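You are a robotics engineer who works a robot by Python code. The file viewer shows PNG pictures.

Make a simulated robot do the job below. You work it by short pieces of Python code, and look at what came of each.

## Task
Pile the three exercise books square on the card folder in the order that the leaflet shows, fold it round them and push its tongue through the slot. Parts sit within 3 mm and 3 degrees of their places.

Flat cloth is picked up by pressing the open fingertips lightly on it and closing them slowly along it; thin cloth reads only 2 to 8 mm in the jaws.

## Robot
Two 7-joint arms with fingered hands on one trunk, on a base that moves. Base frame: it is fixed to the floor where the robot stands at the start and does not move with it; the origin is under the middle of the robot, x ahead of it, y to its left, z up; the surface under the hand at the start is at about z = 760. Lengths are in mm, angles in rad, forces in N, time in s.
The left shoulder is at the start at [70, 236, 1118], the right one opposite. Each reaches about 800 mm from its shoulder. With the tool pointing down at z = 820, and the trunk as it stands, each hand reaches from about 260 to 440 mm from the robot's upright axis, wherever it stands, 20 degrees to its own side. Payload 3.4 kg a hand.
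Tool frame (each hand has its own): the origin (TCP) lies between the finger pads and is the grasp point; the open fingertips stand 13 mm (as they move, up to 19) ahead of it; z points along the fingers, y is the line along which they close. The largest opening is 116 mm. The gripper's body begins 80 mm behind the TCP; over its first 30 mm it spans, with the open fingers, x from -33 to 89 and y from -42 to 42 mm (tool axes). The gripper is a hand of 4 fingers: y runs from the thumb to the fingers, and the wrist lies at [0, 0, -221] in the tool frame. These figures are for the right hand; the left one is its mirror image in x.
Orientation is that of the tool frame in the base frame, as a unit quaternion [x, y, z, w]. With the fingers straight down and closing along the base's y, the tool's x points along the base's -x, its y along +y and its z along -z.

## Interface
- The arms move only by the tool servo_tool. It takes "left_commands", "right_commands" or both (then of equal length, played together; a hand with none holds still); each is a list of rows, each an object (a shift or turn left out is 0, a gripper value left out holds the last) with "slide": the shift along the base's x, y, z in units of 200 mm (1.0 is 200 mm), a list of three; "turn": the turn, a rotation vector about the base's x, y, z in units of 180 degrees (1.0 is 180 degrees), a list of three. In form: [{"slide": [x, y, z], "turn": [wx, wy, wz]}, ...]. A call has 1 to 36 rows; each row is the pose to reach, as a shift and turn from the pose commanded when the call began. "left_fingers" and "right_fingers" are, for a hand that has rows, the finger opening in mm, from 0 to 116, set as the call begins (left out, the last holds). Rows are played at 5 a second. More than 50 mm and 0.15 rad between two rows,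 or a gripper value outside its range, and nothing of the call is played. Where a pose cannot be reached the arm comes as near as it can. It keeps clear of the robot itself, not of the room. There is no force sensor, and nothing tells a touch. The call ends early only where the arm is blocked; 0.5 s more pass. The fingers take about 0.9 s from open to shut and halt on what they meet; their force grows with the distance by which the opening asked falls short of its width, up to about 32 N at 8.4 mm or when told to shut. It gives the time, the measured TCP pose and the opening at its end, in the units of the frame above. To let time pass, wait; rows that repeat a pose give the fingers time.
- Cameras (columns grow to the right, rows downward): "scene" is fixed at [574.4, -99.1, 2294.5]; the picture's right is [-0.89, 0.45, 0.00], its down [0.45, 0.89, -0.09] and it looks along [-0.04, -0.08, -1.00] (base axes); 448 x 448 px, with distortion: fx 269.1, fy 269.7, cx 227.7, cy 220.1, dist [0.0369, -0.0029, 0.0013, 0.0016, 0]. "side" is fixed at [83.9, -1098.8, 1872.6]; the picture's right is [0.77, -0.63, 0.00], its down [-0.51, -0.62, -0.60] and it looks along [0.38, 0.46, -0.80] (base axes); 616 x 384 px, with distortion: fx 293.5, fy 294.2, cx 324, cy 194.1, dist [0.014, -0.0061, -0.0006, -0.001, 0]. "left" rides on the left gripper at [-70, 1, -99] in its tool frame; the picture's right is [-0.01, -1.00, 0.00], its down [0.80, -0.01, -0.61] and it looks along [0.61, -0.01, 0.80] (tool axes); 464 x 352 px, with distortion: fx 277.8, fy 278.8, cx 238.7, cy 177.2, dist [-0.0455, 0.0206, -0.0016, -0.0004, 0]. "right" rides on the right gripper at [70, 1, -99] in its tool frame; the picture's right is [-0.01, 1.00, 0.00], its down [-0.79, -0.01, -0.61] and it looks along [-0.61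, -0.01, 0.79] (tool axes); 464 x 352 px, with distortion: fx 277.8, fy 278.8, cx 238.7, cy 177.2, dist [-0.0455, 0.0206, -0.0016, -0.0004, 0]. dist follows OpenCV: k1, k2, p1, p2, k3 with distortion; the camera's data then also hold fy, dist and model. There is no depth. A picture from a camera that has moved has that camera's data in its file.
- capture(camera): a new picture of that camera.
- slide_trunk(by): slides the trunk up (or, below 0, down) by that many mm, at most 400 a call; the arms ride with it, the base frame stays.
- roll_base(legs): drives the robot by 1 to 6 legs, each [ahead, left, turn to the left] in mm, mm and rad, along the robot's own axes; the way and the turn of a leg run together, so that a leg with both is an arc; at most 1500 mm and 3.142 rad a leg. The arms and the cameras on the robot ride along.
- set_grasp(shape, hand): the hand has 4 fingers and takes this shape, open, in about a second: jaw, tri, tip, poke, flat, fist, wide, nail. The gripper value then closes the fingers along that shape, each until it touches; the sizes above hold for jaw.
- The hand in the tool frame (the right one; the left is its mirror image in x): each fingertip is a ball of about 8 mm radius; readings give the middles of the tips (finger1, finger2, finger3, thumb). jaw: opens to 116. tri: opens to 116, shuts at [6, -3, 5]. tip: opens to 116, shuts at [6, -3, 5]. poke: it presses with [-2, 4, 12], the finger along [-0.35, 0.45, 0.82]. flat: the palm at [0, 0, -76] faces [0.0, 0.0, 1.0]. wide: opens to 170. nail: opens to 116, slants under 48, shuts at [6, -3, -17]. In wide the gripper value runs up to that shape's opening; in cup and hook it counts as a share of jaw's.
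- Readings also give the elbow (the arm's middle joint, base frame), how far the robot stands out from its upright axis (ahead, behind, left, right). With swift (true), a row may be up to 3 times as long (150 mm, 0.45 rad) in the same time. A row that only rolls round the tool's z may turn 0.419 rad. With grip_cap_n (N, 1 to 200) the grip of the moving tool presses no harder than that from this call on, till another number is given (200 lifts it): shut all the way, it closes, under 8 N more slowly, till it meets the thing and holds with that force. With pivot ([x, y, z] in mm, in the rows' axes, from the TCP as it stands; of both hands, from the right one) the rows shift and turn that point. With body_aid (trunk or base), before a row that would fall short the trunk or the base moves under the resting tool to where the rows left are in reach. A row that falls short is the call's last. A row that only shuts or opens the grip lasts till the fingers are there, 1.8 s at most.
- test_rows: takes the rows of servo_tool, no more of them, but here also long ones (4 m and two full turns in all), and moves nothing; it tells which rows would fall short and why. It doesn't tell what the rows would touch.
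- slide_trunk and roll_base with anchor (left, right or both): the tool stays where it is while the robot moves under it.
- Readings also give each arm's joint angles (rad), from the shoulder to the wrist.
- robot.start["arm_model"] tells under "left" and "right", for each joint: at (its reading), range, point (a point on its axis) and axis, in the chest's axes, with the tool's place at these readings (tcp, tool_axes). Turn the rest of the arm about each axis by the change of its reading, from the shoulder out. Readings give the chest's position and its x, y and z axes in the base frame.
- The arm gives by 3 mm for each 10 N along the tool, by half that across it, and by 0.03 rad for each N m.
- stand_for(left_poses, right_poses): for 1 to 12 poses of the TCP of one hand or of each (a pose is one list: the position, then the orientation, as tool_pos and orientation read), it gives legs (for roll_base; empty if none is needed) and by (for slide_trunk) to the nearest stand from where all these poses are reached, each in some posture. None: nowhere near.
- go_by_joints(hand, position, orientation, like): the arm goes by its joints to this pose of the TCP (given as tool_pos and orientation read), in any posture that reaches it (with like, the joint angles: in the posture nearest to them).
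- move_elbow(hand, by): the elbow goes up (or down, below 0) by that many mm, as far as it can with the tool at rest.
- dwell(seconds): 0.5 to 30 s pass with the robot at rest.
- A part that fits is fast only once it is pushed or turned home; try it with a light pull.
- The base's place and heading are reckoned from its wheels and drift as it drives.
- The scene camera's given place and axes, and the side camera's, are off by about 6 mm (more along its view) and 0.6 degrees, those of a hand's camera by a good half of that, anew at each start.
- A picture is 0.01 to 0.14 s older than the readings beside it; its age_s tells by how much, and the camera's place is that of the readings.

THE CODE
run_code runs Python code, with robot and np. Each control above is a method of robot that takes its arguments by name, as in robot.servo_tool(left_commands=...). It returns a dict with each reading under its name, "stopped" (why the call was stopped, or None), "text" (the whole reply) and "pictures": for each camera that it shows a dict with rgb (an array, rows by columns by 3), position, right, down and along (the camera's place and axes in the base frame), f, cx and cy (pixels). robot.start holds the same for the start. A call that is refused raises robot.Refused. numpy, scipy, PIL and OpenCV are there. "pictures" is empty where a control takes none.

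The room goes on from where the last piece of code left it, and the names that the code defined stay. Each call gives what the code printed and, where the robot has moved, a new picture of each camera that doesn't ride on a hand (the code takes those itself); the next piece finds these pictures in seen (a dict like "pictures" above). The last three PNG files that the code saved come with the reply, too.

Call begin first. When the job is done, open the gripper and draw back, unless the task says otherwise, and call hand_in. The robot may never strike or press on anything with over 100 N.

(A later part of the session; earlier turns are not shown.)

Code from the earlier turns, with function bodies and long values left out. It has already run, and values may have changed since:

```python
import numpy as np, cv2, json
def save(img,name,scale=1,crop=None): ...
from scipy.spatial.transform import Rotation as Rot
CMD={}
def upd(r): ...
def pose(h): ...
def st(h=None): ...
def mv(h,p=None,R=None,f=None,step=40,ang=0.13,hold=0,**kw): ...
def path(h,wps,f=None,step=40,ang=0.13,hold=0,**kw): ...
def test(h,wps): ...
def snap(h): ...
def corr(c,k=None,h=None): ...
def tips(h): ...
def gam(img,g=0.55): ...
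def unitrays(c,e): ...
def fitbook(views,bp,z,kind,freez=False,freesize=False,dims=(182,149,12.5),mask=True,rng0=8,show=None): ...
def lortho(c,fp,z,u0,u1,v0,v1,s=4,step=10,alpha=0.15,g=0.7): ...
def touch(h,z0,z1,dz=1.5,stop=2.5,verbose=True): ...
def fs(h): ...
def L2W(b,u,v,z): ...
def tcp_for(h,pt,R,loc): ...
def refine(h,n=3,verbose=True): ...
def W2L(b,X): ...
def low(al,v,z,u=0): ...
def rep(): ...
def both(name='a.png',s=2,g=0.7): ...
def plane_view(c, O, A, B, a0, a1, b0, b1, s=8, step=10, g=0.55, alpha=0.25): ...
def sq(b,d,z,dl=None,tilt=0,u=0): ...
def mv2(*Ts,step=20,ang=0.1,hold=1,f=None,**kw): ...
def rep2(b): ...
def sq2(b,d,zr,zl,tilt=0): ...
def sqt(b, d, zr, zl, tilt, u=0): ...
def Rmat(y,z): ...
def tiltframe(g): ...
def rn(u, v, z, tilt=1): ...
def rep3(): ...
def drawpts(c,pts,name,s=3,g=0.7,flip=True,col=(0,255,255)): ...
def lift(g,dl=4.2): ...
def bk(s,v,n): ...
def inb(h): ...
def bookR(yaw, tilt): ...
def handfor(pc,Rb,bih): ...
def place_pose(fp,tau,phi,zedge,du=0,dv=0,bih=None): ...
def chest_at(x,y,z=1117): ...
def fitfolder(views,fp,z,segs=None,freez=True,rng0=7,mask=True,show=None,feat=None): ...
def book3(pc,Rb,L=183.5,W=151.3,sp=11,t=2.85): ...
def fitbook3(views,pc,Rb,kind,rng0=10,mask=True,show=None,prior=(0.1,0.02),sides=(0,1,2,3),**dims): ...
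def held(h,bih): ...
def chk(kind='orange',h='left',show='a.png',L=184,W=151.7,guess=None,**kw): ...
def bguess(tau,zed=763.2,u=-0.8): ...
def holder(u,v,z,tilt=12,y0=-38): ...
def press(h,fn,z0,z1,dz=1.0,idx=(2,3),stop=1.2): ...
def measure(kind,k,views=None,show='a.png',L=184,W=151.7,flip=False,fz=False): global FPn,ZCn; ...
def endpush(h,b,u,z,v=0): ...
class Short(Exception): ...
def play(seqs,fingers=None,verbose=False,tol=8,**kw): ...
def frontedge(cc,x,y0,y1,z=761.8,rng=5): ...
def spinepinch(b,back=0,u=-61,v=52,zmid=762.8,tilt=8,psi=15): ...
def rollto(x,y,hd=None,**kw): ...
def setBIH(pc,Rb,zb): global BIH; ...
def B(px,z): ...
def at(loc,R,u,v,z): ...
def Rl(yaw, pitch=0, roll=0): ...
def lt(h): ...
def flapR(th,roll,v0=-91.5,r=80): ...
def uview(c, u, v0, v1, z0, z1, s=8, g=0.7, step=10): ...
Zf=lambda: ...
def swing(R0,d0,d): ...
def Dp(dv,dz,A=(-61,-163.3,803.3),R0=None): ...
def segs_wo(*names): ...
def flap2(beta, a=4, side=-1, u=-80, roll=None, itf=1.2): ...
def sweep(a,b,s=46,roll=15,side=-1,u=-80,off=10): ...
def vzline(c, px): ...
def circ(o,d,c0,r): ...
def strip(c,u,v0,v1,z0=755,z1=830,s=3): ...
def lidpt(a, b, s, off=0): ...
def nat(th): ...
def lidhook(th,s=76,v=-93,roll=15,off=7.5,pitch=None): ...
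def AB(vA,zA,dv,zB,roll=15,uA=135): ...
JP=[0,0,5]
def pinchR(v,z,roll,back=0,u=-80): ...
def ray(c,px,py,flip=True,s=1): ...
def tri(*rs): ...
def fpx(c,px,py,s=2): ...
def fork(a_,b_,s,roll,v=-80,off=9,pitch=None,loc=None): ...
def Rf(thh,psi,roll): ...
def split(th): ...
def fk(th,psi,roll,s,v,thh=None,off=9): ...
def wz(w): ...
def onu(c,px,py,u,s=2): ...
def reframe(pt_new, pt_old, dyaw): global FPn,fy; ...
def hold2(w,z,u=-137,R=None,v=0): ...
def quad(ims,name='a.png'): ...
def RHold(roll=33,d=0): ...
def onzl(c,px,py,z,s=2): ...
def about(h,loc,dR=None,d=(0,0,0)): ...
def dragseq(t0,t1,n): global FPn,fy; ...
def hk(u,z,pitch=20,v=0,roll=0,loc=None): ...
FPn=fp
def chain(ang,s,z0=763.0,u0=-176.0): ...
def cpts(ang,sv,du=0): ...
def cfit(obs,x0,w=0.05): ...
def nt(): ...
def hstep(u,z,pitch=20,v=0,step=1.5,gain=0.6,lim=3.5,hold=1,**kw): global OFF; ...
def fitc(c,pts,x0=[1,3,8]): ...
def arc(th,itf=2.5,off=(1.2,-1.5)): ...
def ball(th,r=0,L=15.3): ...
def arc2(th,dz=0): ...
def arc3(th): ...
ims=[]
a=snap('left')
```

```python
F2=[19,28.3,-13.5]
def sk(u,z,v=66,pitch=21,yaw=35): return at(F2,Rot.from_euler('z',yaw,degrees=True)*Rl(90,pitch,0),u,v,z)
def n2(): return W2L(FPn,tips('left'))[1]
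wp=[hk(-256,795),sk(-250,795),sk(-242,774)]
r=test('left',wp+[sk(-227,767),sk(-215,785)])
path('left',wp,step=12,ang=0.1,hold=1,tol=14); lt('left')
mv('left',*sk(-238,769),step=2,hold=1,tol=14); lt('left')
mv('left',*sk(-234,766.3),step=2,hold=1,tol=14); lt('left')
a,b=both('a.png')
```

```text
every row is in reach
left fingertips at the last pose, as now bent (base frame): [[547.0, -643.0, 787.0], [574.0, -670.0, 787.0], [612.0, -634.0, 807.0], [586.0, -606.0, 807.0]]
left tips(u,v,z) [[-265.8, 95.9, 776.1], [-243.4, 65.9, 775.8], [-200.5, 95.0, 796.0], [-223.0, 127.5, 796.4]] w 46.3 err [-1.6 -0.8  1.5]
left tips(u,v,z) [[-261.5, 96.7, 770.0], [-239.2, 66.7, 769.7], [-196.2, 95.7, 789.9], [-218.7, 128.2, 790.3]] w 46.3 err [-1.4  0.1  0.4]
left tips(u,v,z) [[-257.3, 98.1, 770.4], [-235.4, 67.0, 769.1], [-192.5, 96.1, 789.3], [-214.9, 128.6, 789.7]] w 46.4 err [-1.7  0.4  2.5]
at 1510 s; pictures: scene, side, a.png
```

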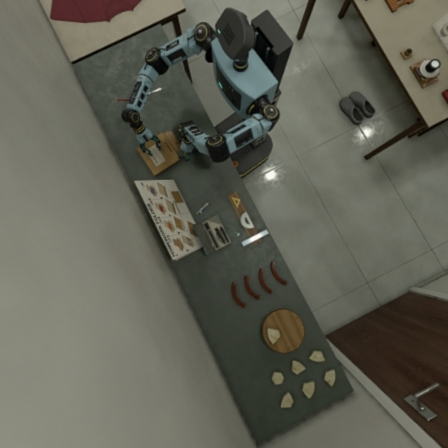

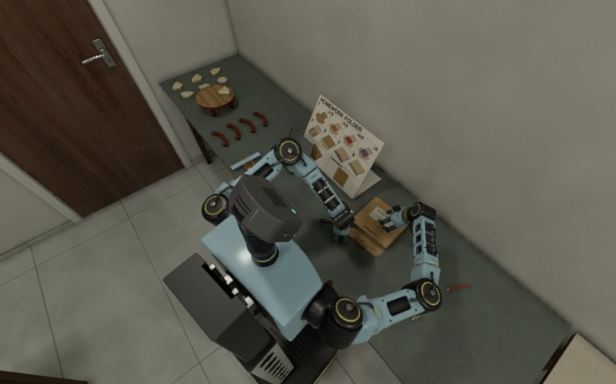

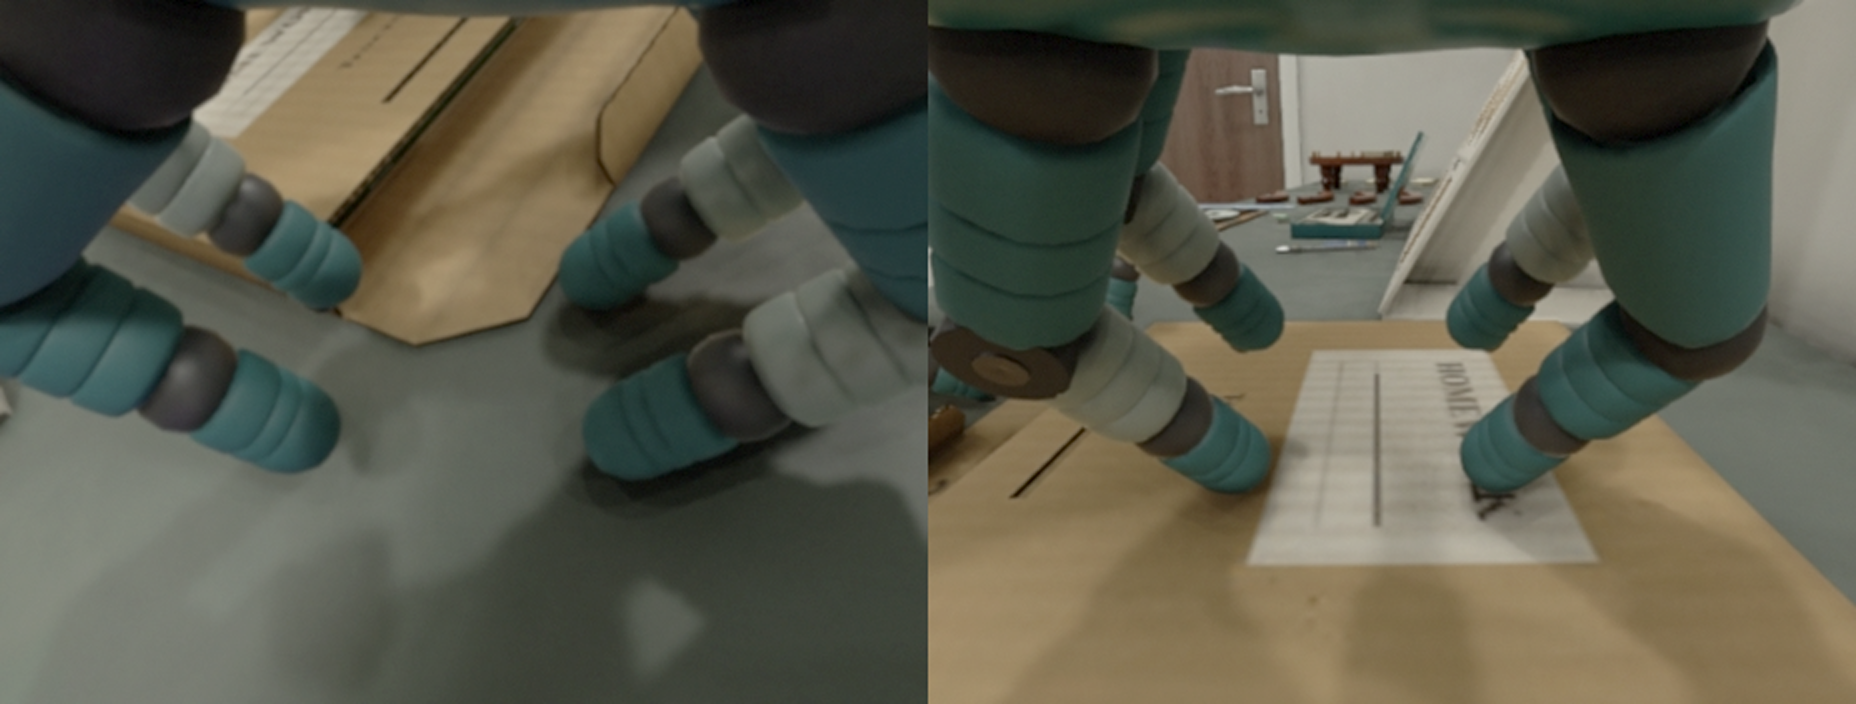

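```python
ims=[]
for u in (-231,-228.5,-226,-224):
    mv('left',*sk(u,766),step=1.5,hold=1,tol=14); print(u,n2().round(1),(pose('left')[0]-CMD['left'][0]).round(1)); ims.append(snap('left'))
quad(ims)
```

```text
-231 [-232.7   67.4  768.8] [-2.1  0.7  2.4]
-228.5 [-229.5   66.9  768.7] [-1.3  0.2  2.3]
-226 [-229.1   66.4  768.4] [-2.4  0.3  2.1]
-224 [-228.5   67.   768.8] [-3.8  0.4  3.2]
at 1513 s; pictures: scene, side, a.png
```

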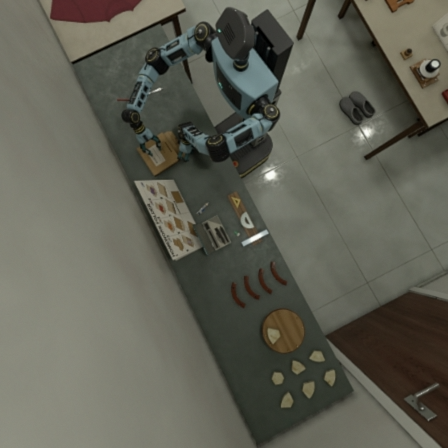

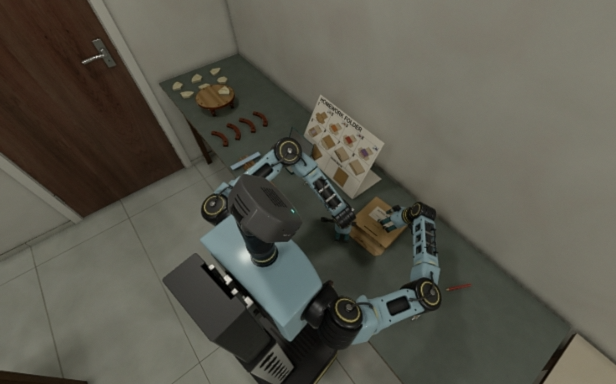

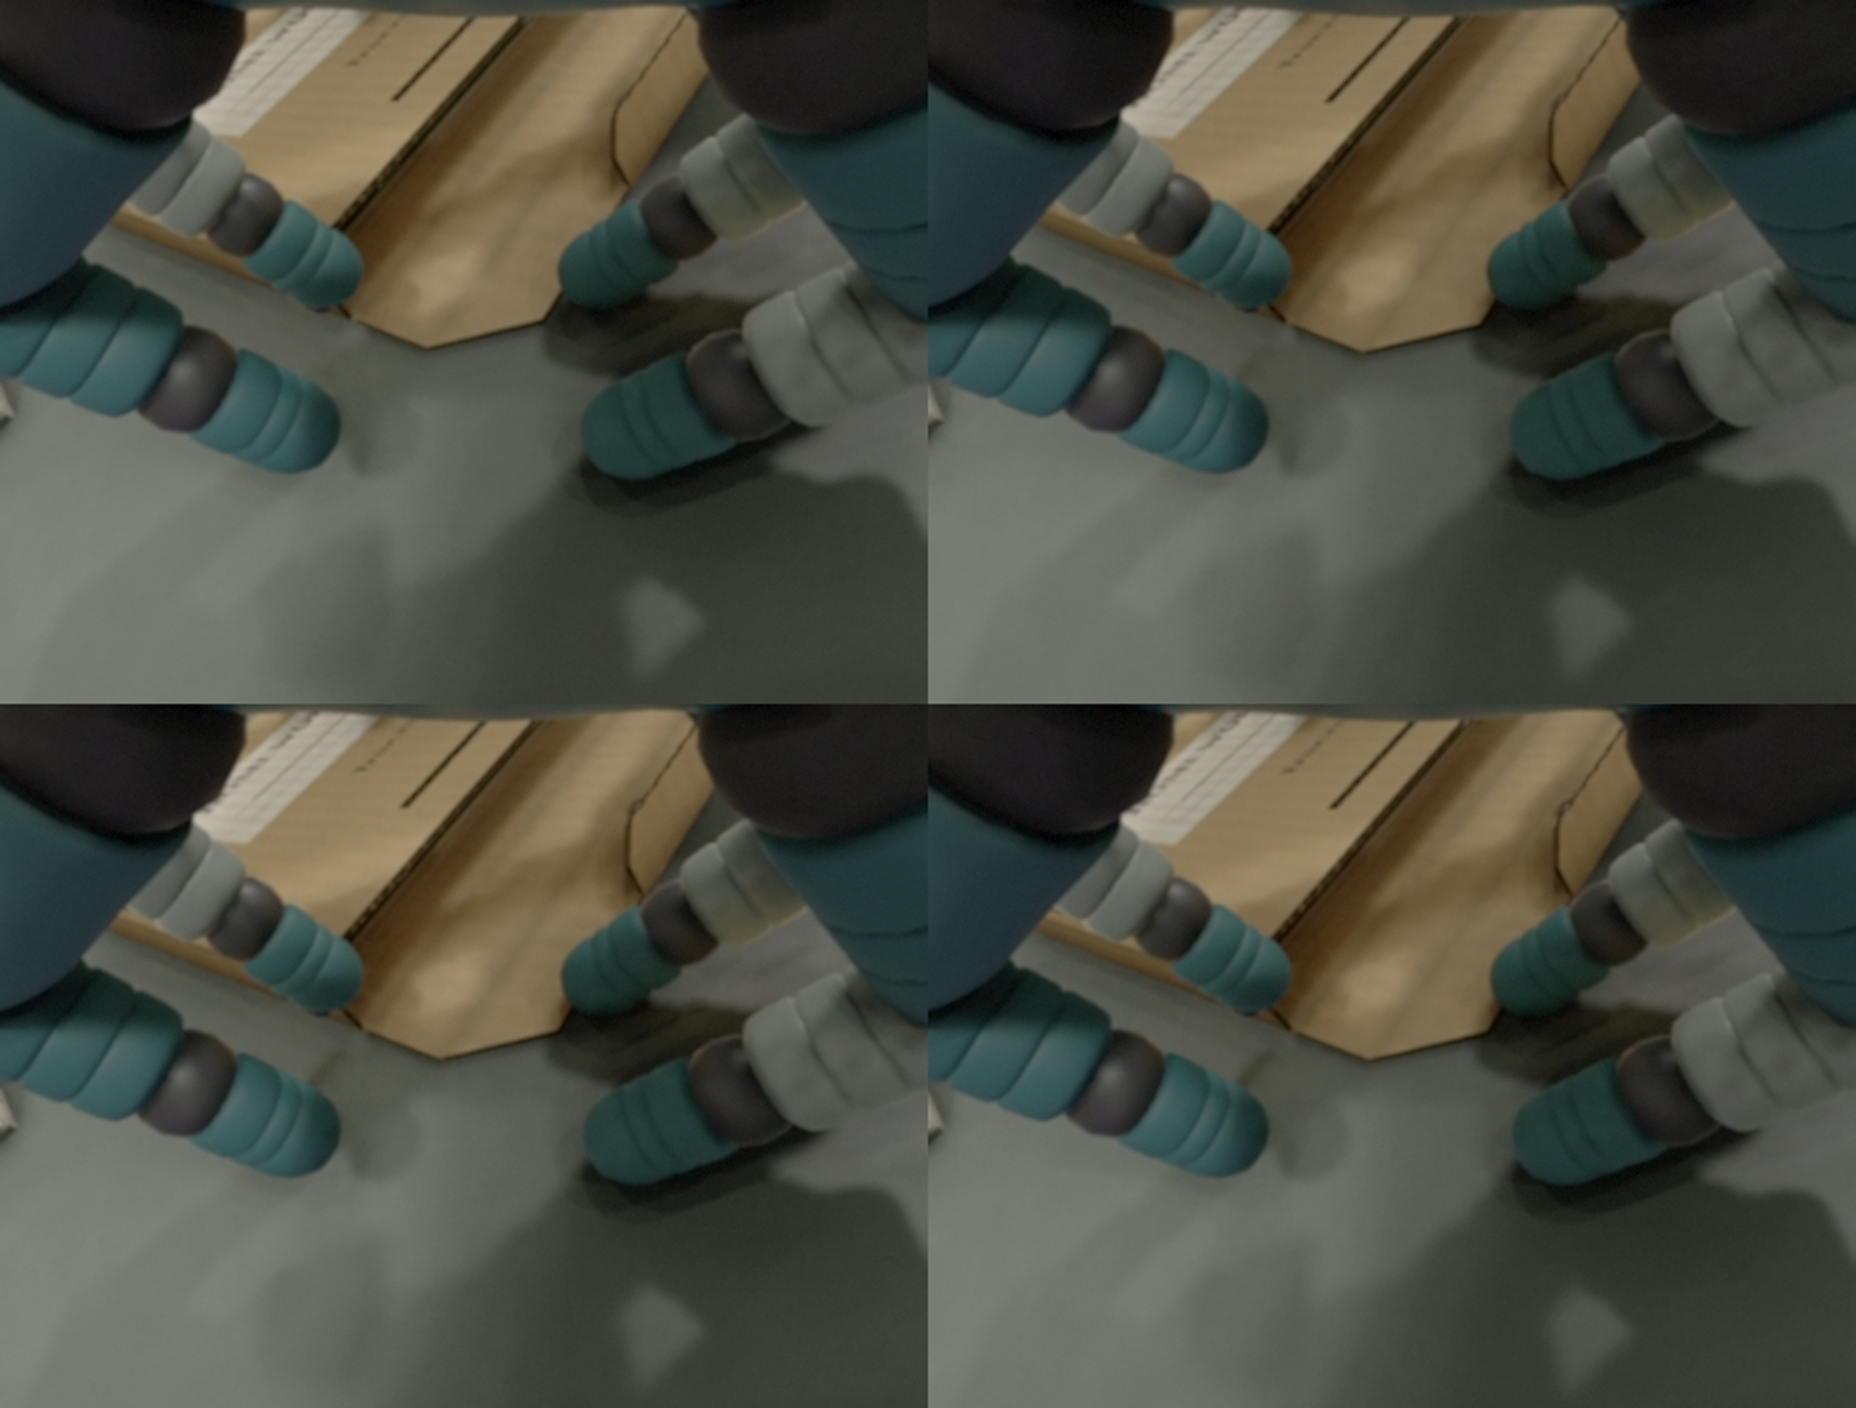

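```python
def sarc(th,r=19.2,pitch=21): t=np.radians(th); return sk(-204.3-r*np.cos(t),766.6+r*np.sin(t),pitch=pitch)
ims=[]
for ths in ([2,10,18],[25,32],[38,44],[49,54]):
    path('left',[sarc(t,pitch=21-max(0,t-15)*0.25) for t in ths],step=1.2,ang=0.02,hold=1,tol=14); print(ths[-1],n2().round(1),(pose('left')[0]-CMD['left'][0]).round(1)); ims.append(snap('left'))
quad(ims)
```

```text
18 [-227.6   68.1  773.8] [-4.2  1.3  1.8]
32 [-224.    66.8  777.6] [-3.4  0.3  0.7]
44 [-222.7   68.1  781.7] [-4.7  1.4  1.7]
54 [-221.5   68.6  783.5] [-5.   1.8  2. ]
at 1519 s; pictures: scene, side, a.png
```

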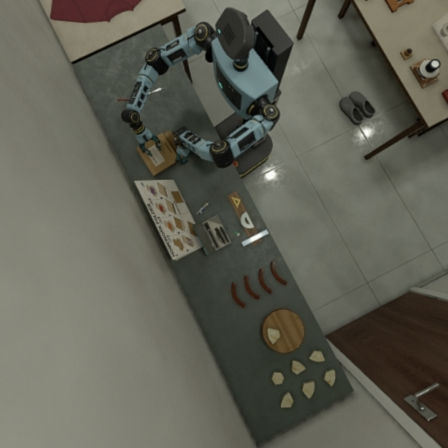

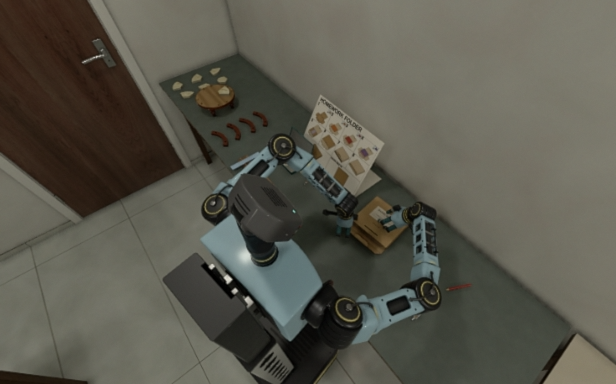

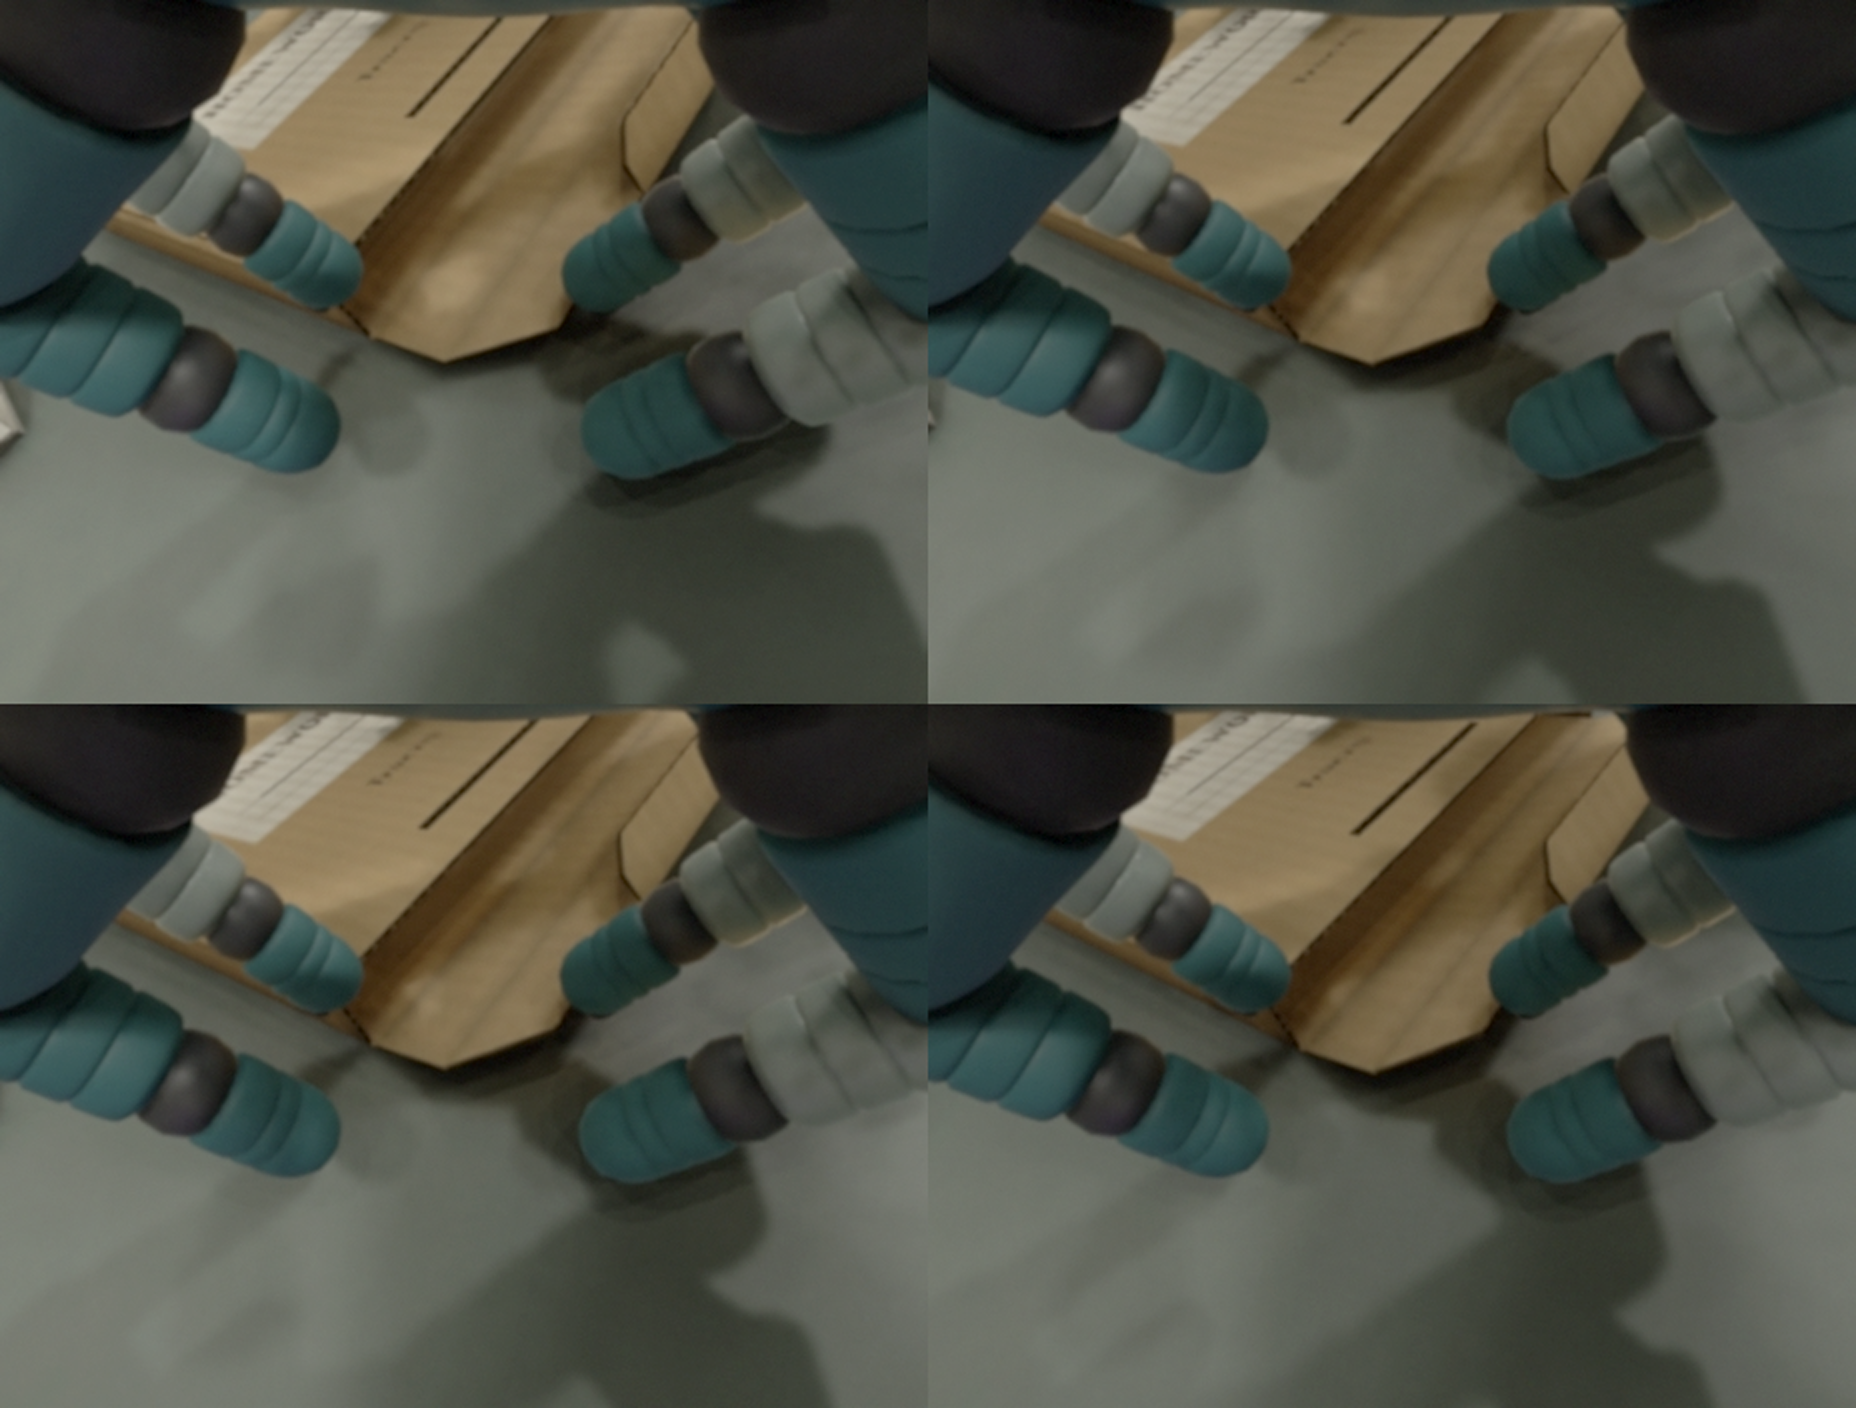

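```python
x=fitc(ims[3],dict(shl=(1486,1032),ol=(1375,1073),il=(1300,1048),el=(1541,844),sl=(1548,880)),[3,35,108])
x=fitc(ims[0],dict(shl=(559,327),ol=(445,362),il=(373,336),el=(622,119),sl=(625,165),rl=(642,191)),[3,15,108])
b=snap('right'); quad([ims[3],b]); lt('right')
```

```text
a,b,g [ 12.6  10.2 111.3] du,dv,yaw [ 4.3  1.1 -0.5] rms 0.28 root [-222.2  777.3] tip [-211.1  788.8]
a,b,g [  4.6   1.5 107.6] du,dv,yaw [1.9 0.1 0.4] rms 0.49 root [-224.4  767.5] tip [-217.9  782.2]
right tips(u,v,z) [[-105.9, -35.5, 792.0], [-106.1, -3.8, 813.4], [-50.7, -3.8, 814.0], [-49.9, -35.4, 793.5]] w 40.0 err [ 1.3 -0.8  7.8]
at 1519 s; pictures: a.png
```

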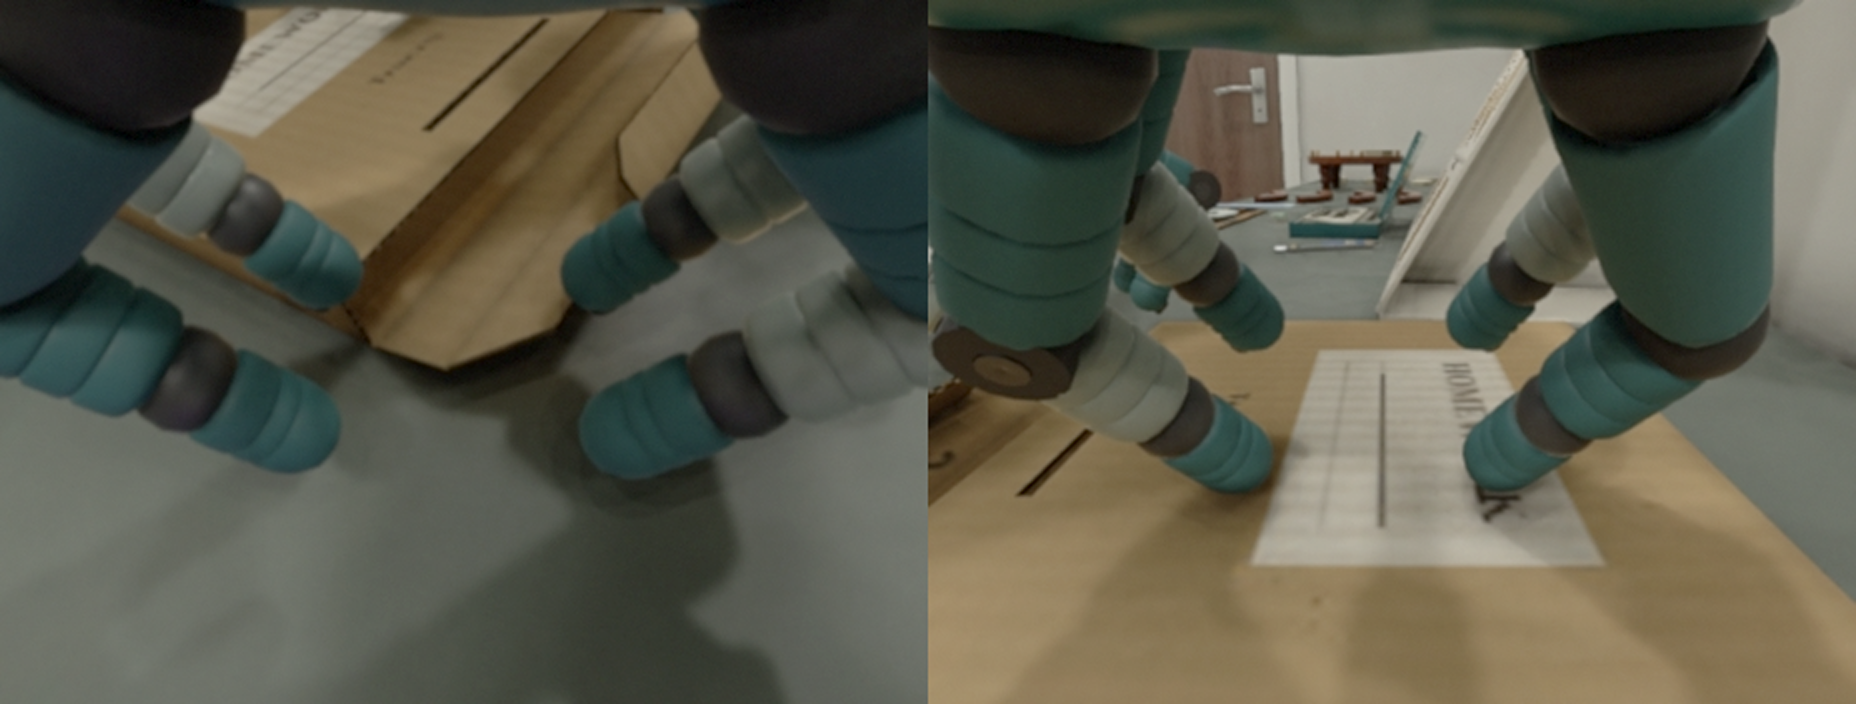

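```python
ims=[]
for u,z in [(-213.6,781.6),(-211.6,781.2),(-209.6,781.2),(-207.8,781.8)]:
    mv('left',*sk(u,z,pitch=10),step=1.0,ang=0.02,hold=2,tol=14); print(u,n2().round(1),(pose('left')[0]-CMD['left'][0]).round(1)); ims.append(snap('left'))
quad(ims); lt('left')
```

```text
-213.6 [-217.6   67.9  783.2] [-5.1  1.3  1.4]
-211.6 [-216.3   68.7  783.9] [-5.9  2.   2.6]
-209.6 [-214.5   68.1  783.4] [-4.9  2.1  2.1]
-207.8 [-213.1   67.8  783.2] [-5.1  1.8  1.3]
left tips(u,v,z) [[-234.7, 100.2, 783.6], [-213.1, 67.8, 783.2], [-167.1, 99.2, 793.4], [-189.0, 132.1, 793.6]] w 46.2 err [-5.1  1.8  1.3]
at 1525 s; pictures: scene, side, a.png
```

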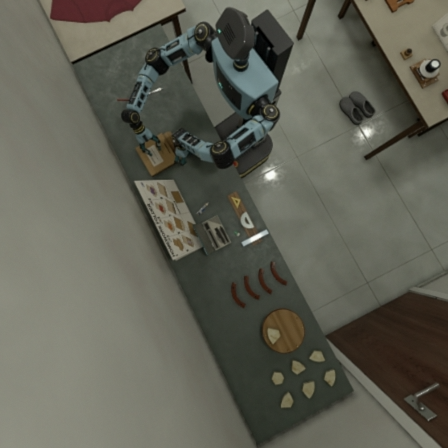

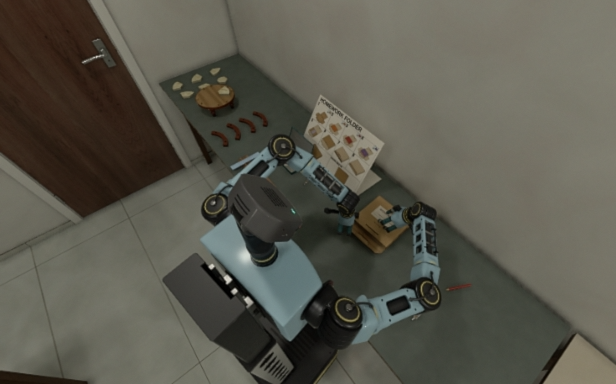

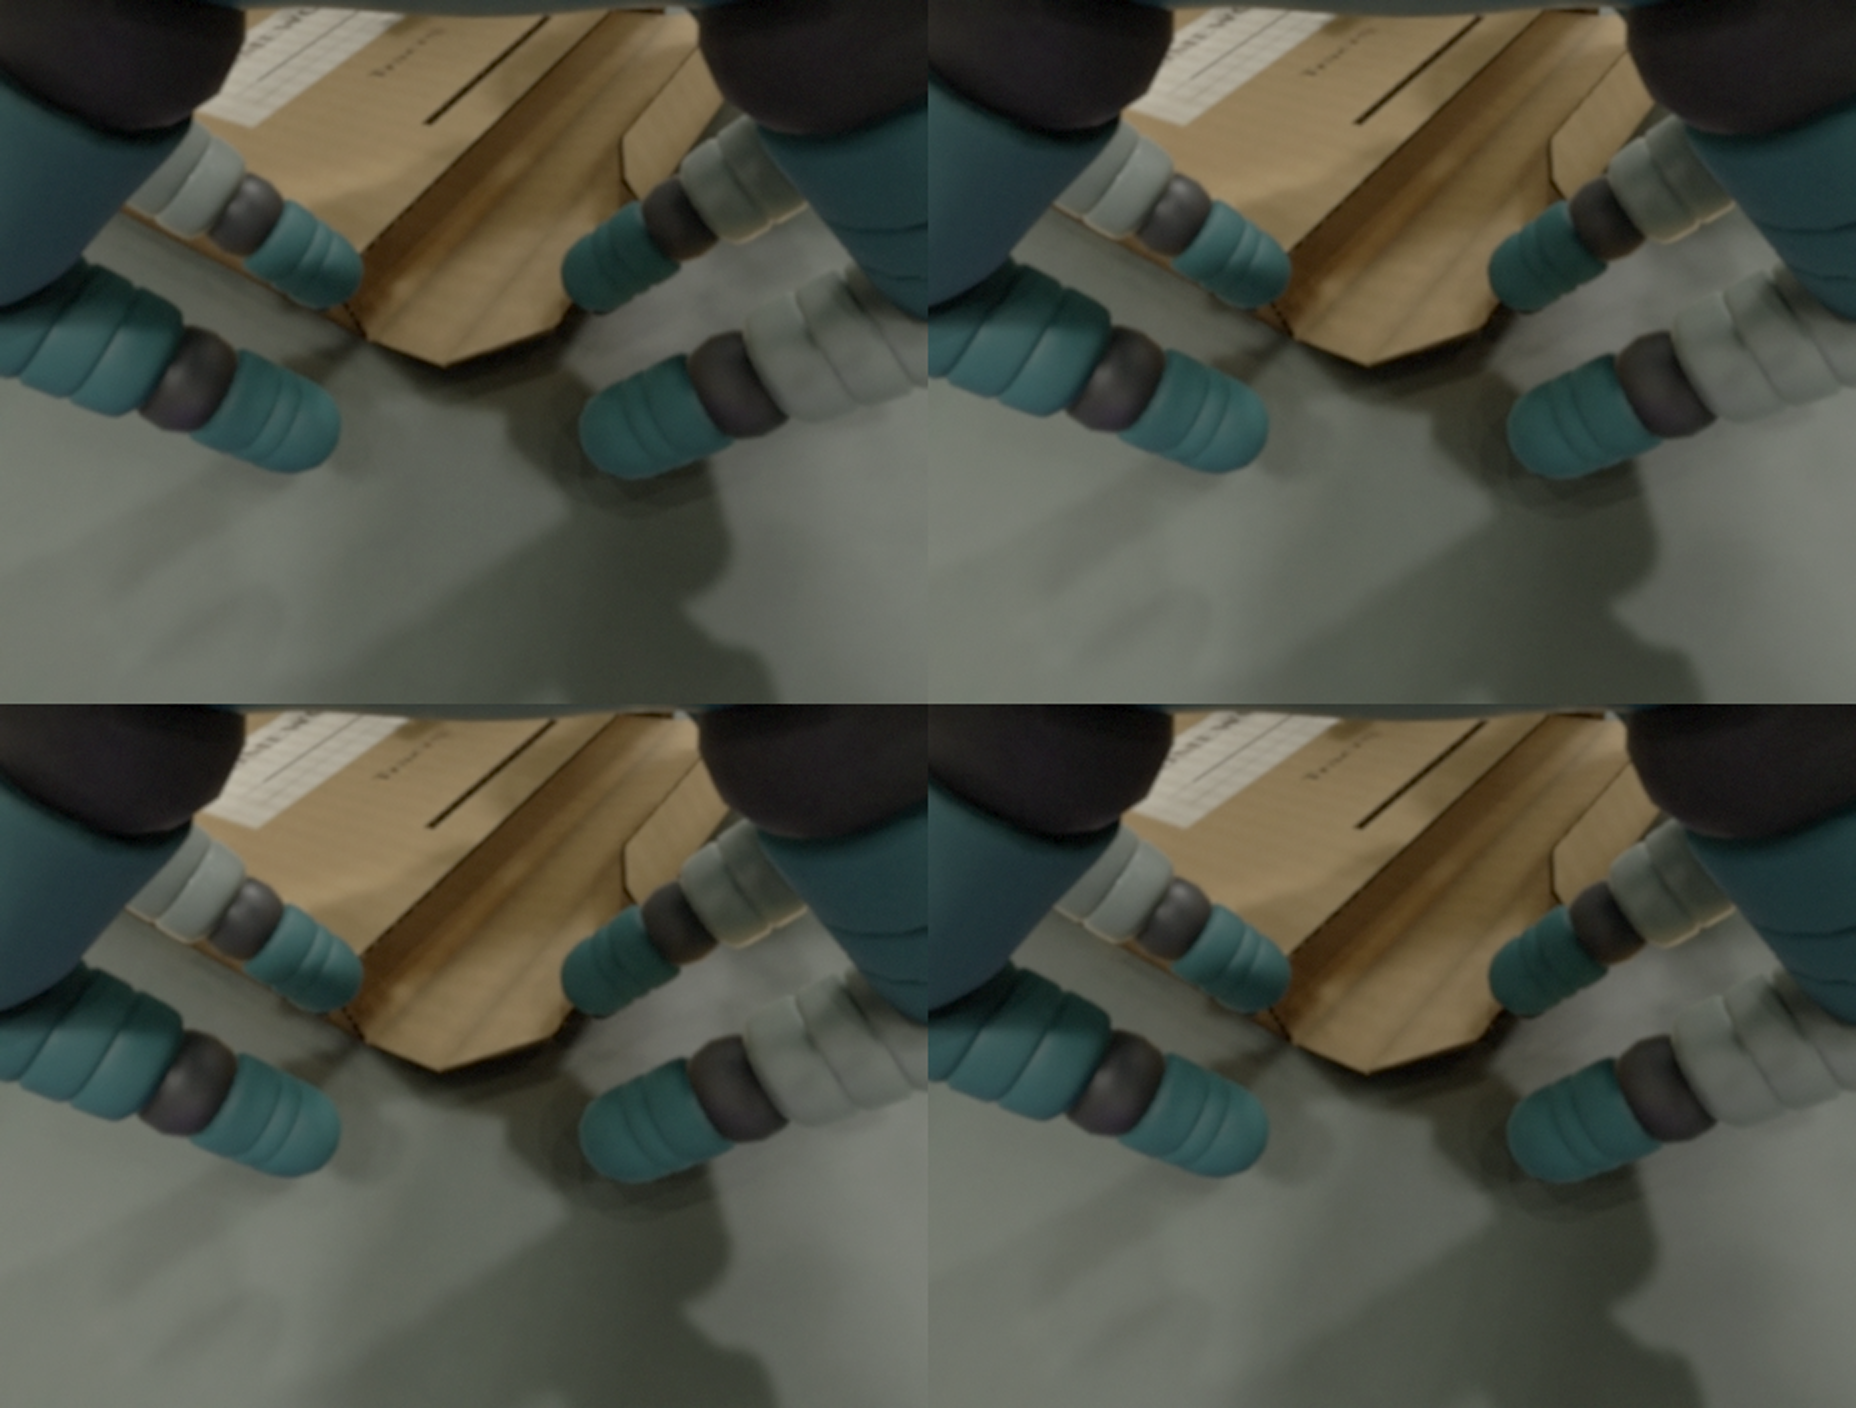

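```python
x=fitc(ims[3],dict(shl=(1478,1040),ol=(1367,1074),il=(1295,1044),el=(1553,854),sl=(1554,893),ir=(1547,715),**{'or':(1603,714)}),[3,35,108])
b=snap('right'); quad([ims[3],b]); lt('right')
print('slot ends',onzl(ims[3],1357-928,828-704,786.5),onzl(ims[3],1484-928,723-704,786.5))
print('label',onzl(ims[3],1186-928,828-704,787))
```

```text
a,b,g [ 5.7  6.9 82.3] du,dv,yaw [24.   0.2  4.8] rms 1.63 root [-223.9  770.5] tip [-222.6  786.4]
right tips(u,v,z) [[-107.3, -36.9, 794.1], [-106.8, -3.7, 813.6], [-51.4, -3.7, 814.0], [-50.7, -34.5, 793.0]] w 40.7 err [ 0.6 -0.8  7.9]
slot ends [-145.5   35.9  786.5] [-150.   -31.   786.5]
label [-90.8  54.4 787. ]
at 1525 s; pictures: a.png
```

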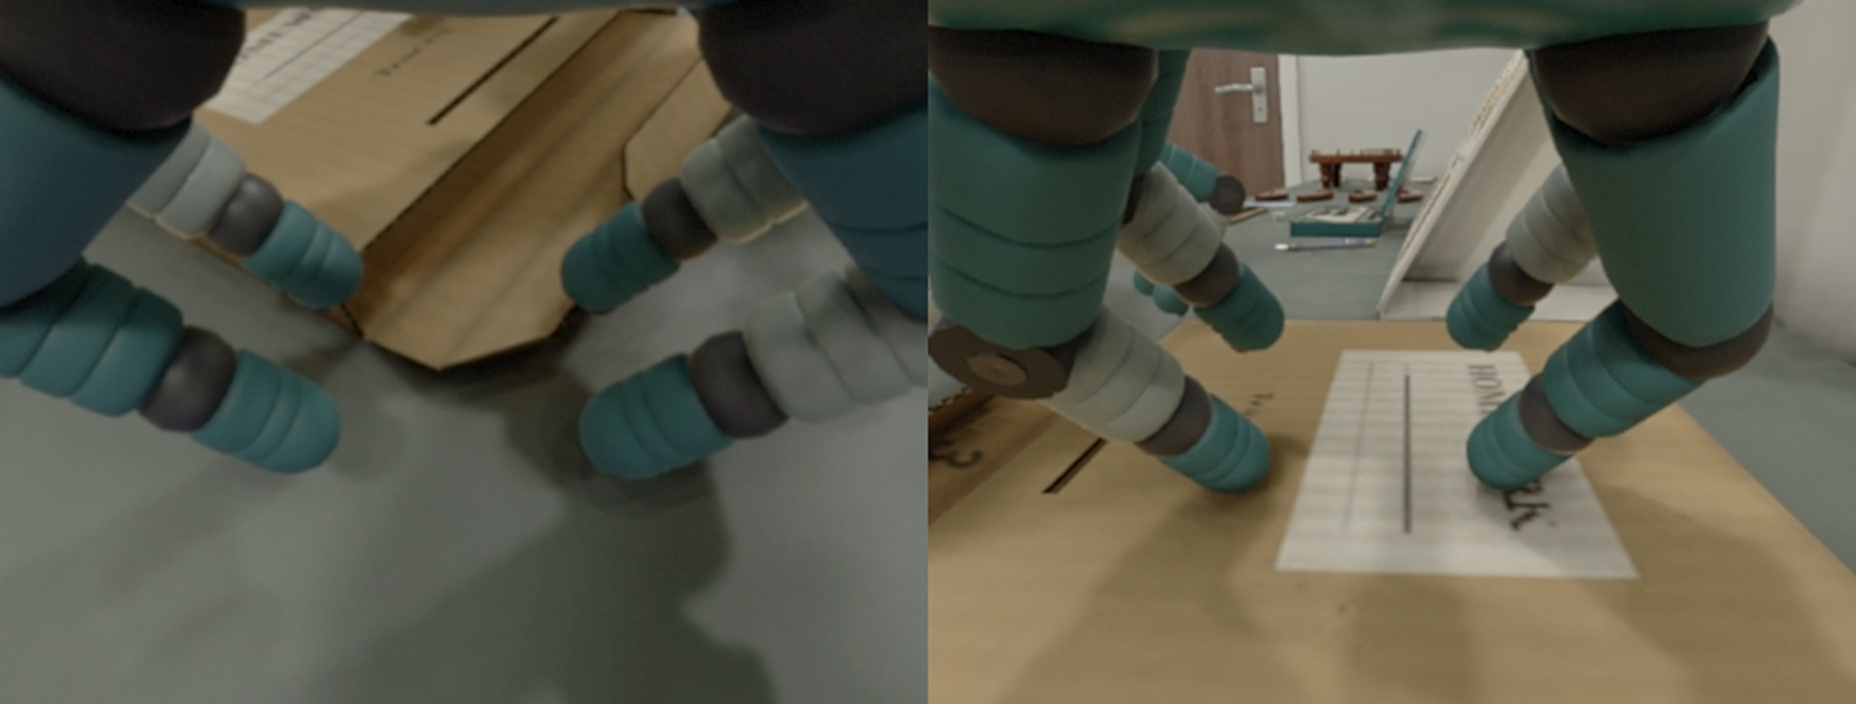

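```python
R0s=CMD['left'][1]
vdir=np.array([-np.sin(FPn[2]),np.cos(FPn[2]),0])
def big(psi,itf=3.5,hu=-162.8):
    d=(psi-18)*0.65; t=np.radians(psi); g=np.radians(d)
    o=np.array([-4.4*np.cos(g)+7.2*np.sin(g),4.4*np.sin(g)+7.2*np.cos(g)])
    u=hu-(48.1-itf)*np.cos(t)+o[0]+1.8; z=761.3+(48.1-itf)*np.sin(t)+o[1]-1.5
    return at(F2,Rot.from_rotvec(vdir*g)*R0s,u,66,z)
r=test('left',[big(p_) for p_ in (25,35,45,55)])
ims=[]
for ps in ([21,24,27],[30,33,36],[39,42,45]):
    path('left',[big(p_) for p_ in ps],step=1.3,ang=0.02,hold=2,tol=14); print(ps[-1],n2().round(1),(pose('left')[0]-CMD['left'][0]).round(1)); ims.append(snap('left'))
ims.append(snap('right')); quad(ims); lt('left')
```

```text
every row is in reach
left fingertips at the last pose, as now bent (base frame): [[577.0, -638.0, 815.0], [601.0, -666.0, 807.0], [642.0, -627.0, 797.0], [617.0, -600.0, 806.0]]
27 [-203.4   66.8  788.5] [0.1 0.8 0.4]
36 [-200.5   66.   795.4] [-1.4 -0.3  1.1]
45 [-193.1   66.8  802.2] [0.4 0.9 2.4]
left tips(u,v,z) [[-214.9, 98.0, 809.1], [-193.1, 66.8, 802.2], [-147.5, 98.0, 798.0], [-168.8, 130.6, 805.0]] w 46.2 err [0.4 0.9 2.4]
at 1530 s; pictures: scene, side, a.png
```

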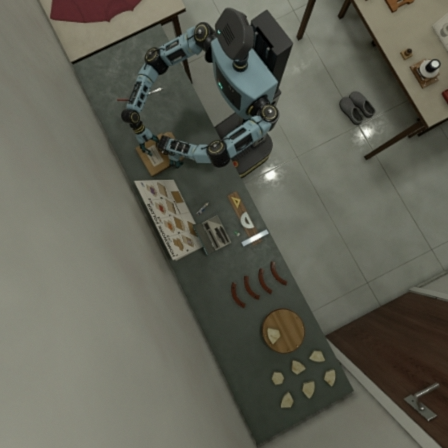

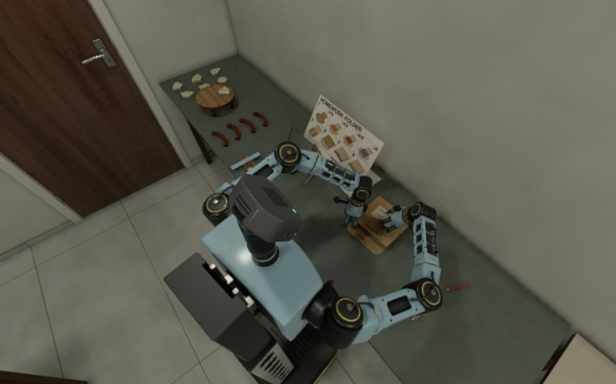

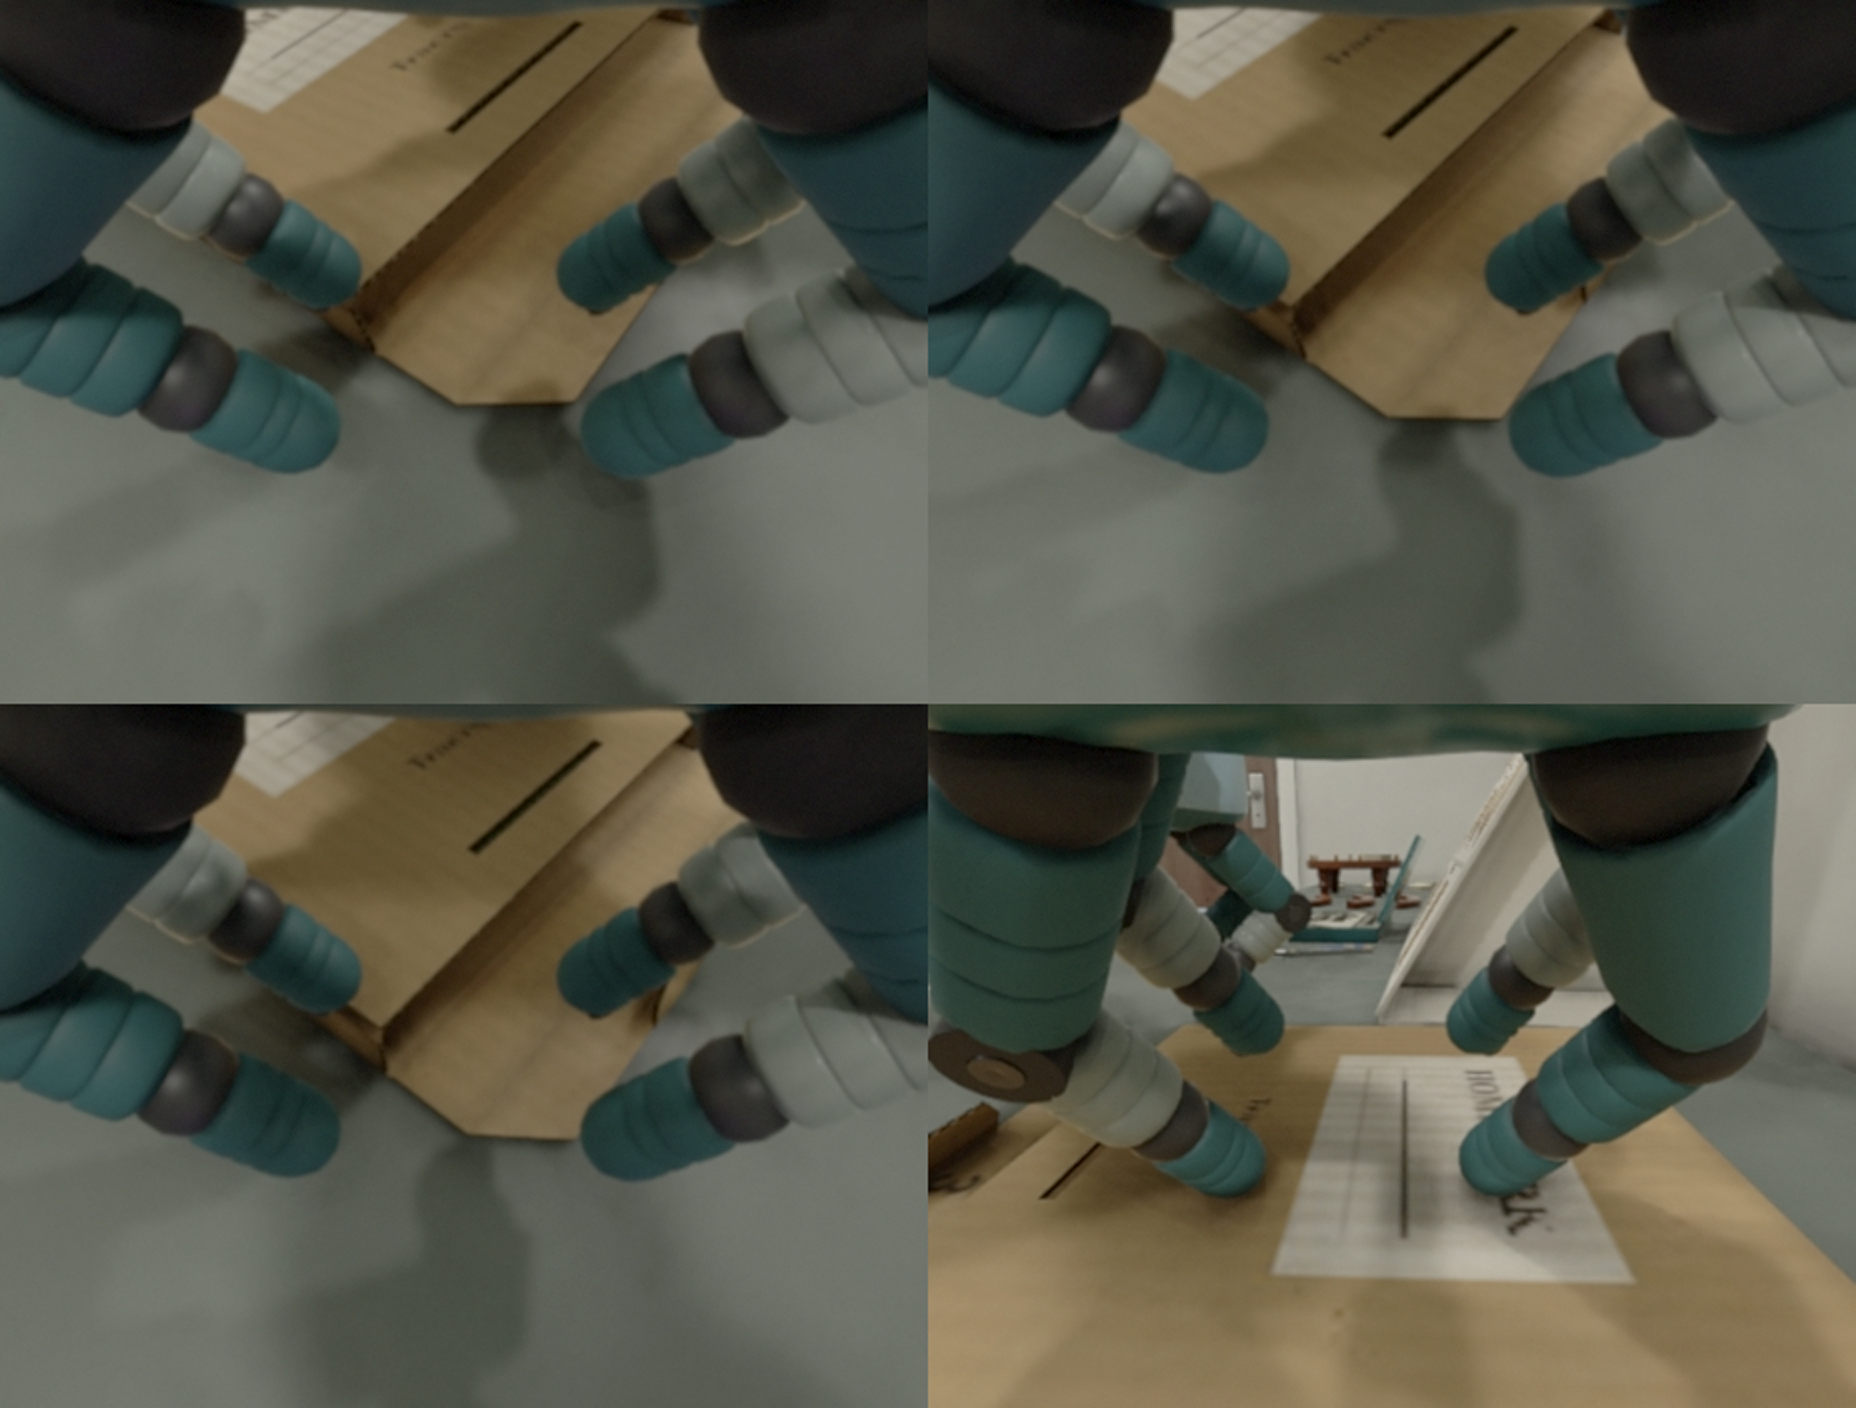

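```python
path('left',[sk(-215,830,pitch=5),at(JP,Rl(155,5,0),-235,30,845),at(JP,Rl(180,0,0),-245,0,840)],step=15,ang=0.1,hold=1,tol=14)
upd(robot.set_grasp(shape='jaw',hand='left'))
a,b=both('a.png'); lt('left'); st()
save(lortho(corr(a),FPn,763.7,-260,-120,-115,115,6),'b.png',1)
```

```text
left tips(u,v,z) [[-264.6, -63.9, 841.2], [-225.7, -63.4, 843.2], [-226.3, 66.1, 842.0], [-263.3, 65.2, 841.3]] w 113.6 err [-0.3  1.1  1.7]
left [ 554.8 -738.7  846.7] x [0.99 0.15 0.  ] y [ 0.15 -0.99  0.  ] z [ 0.  0. -1.] w 113.6 q [ 1.87  0.02 -2.02  1.58  1.9  -1.15 -0.19] el [ 437.5 -484.4 1180.5]
right [ 723.8 -736.7  808.2] x [ 0.13 -0.83 -0.54] y [-0.99 -0.15 -0.  ] z [-0.08  0.54 -0.84] w 40.1 q [ 1.1   0.53 -1.17  1.19  1.63 -1.23 -2.61] el [  502.  -1046.7  1012.5]
t 1534.4 base [142.4, -758.6, 0.19] chest [147.1, -760.1, 1116.4] out [633.0, 263.0, 299.0, 426.0]
at 1534 s; pictures: scene, side, a.png, b.png
```

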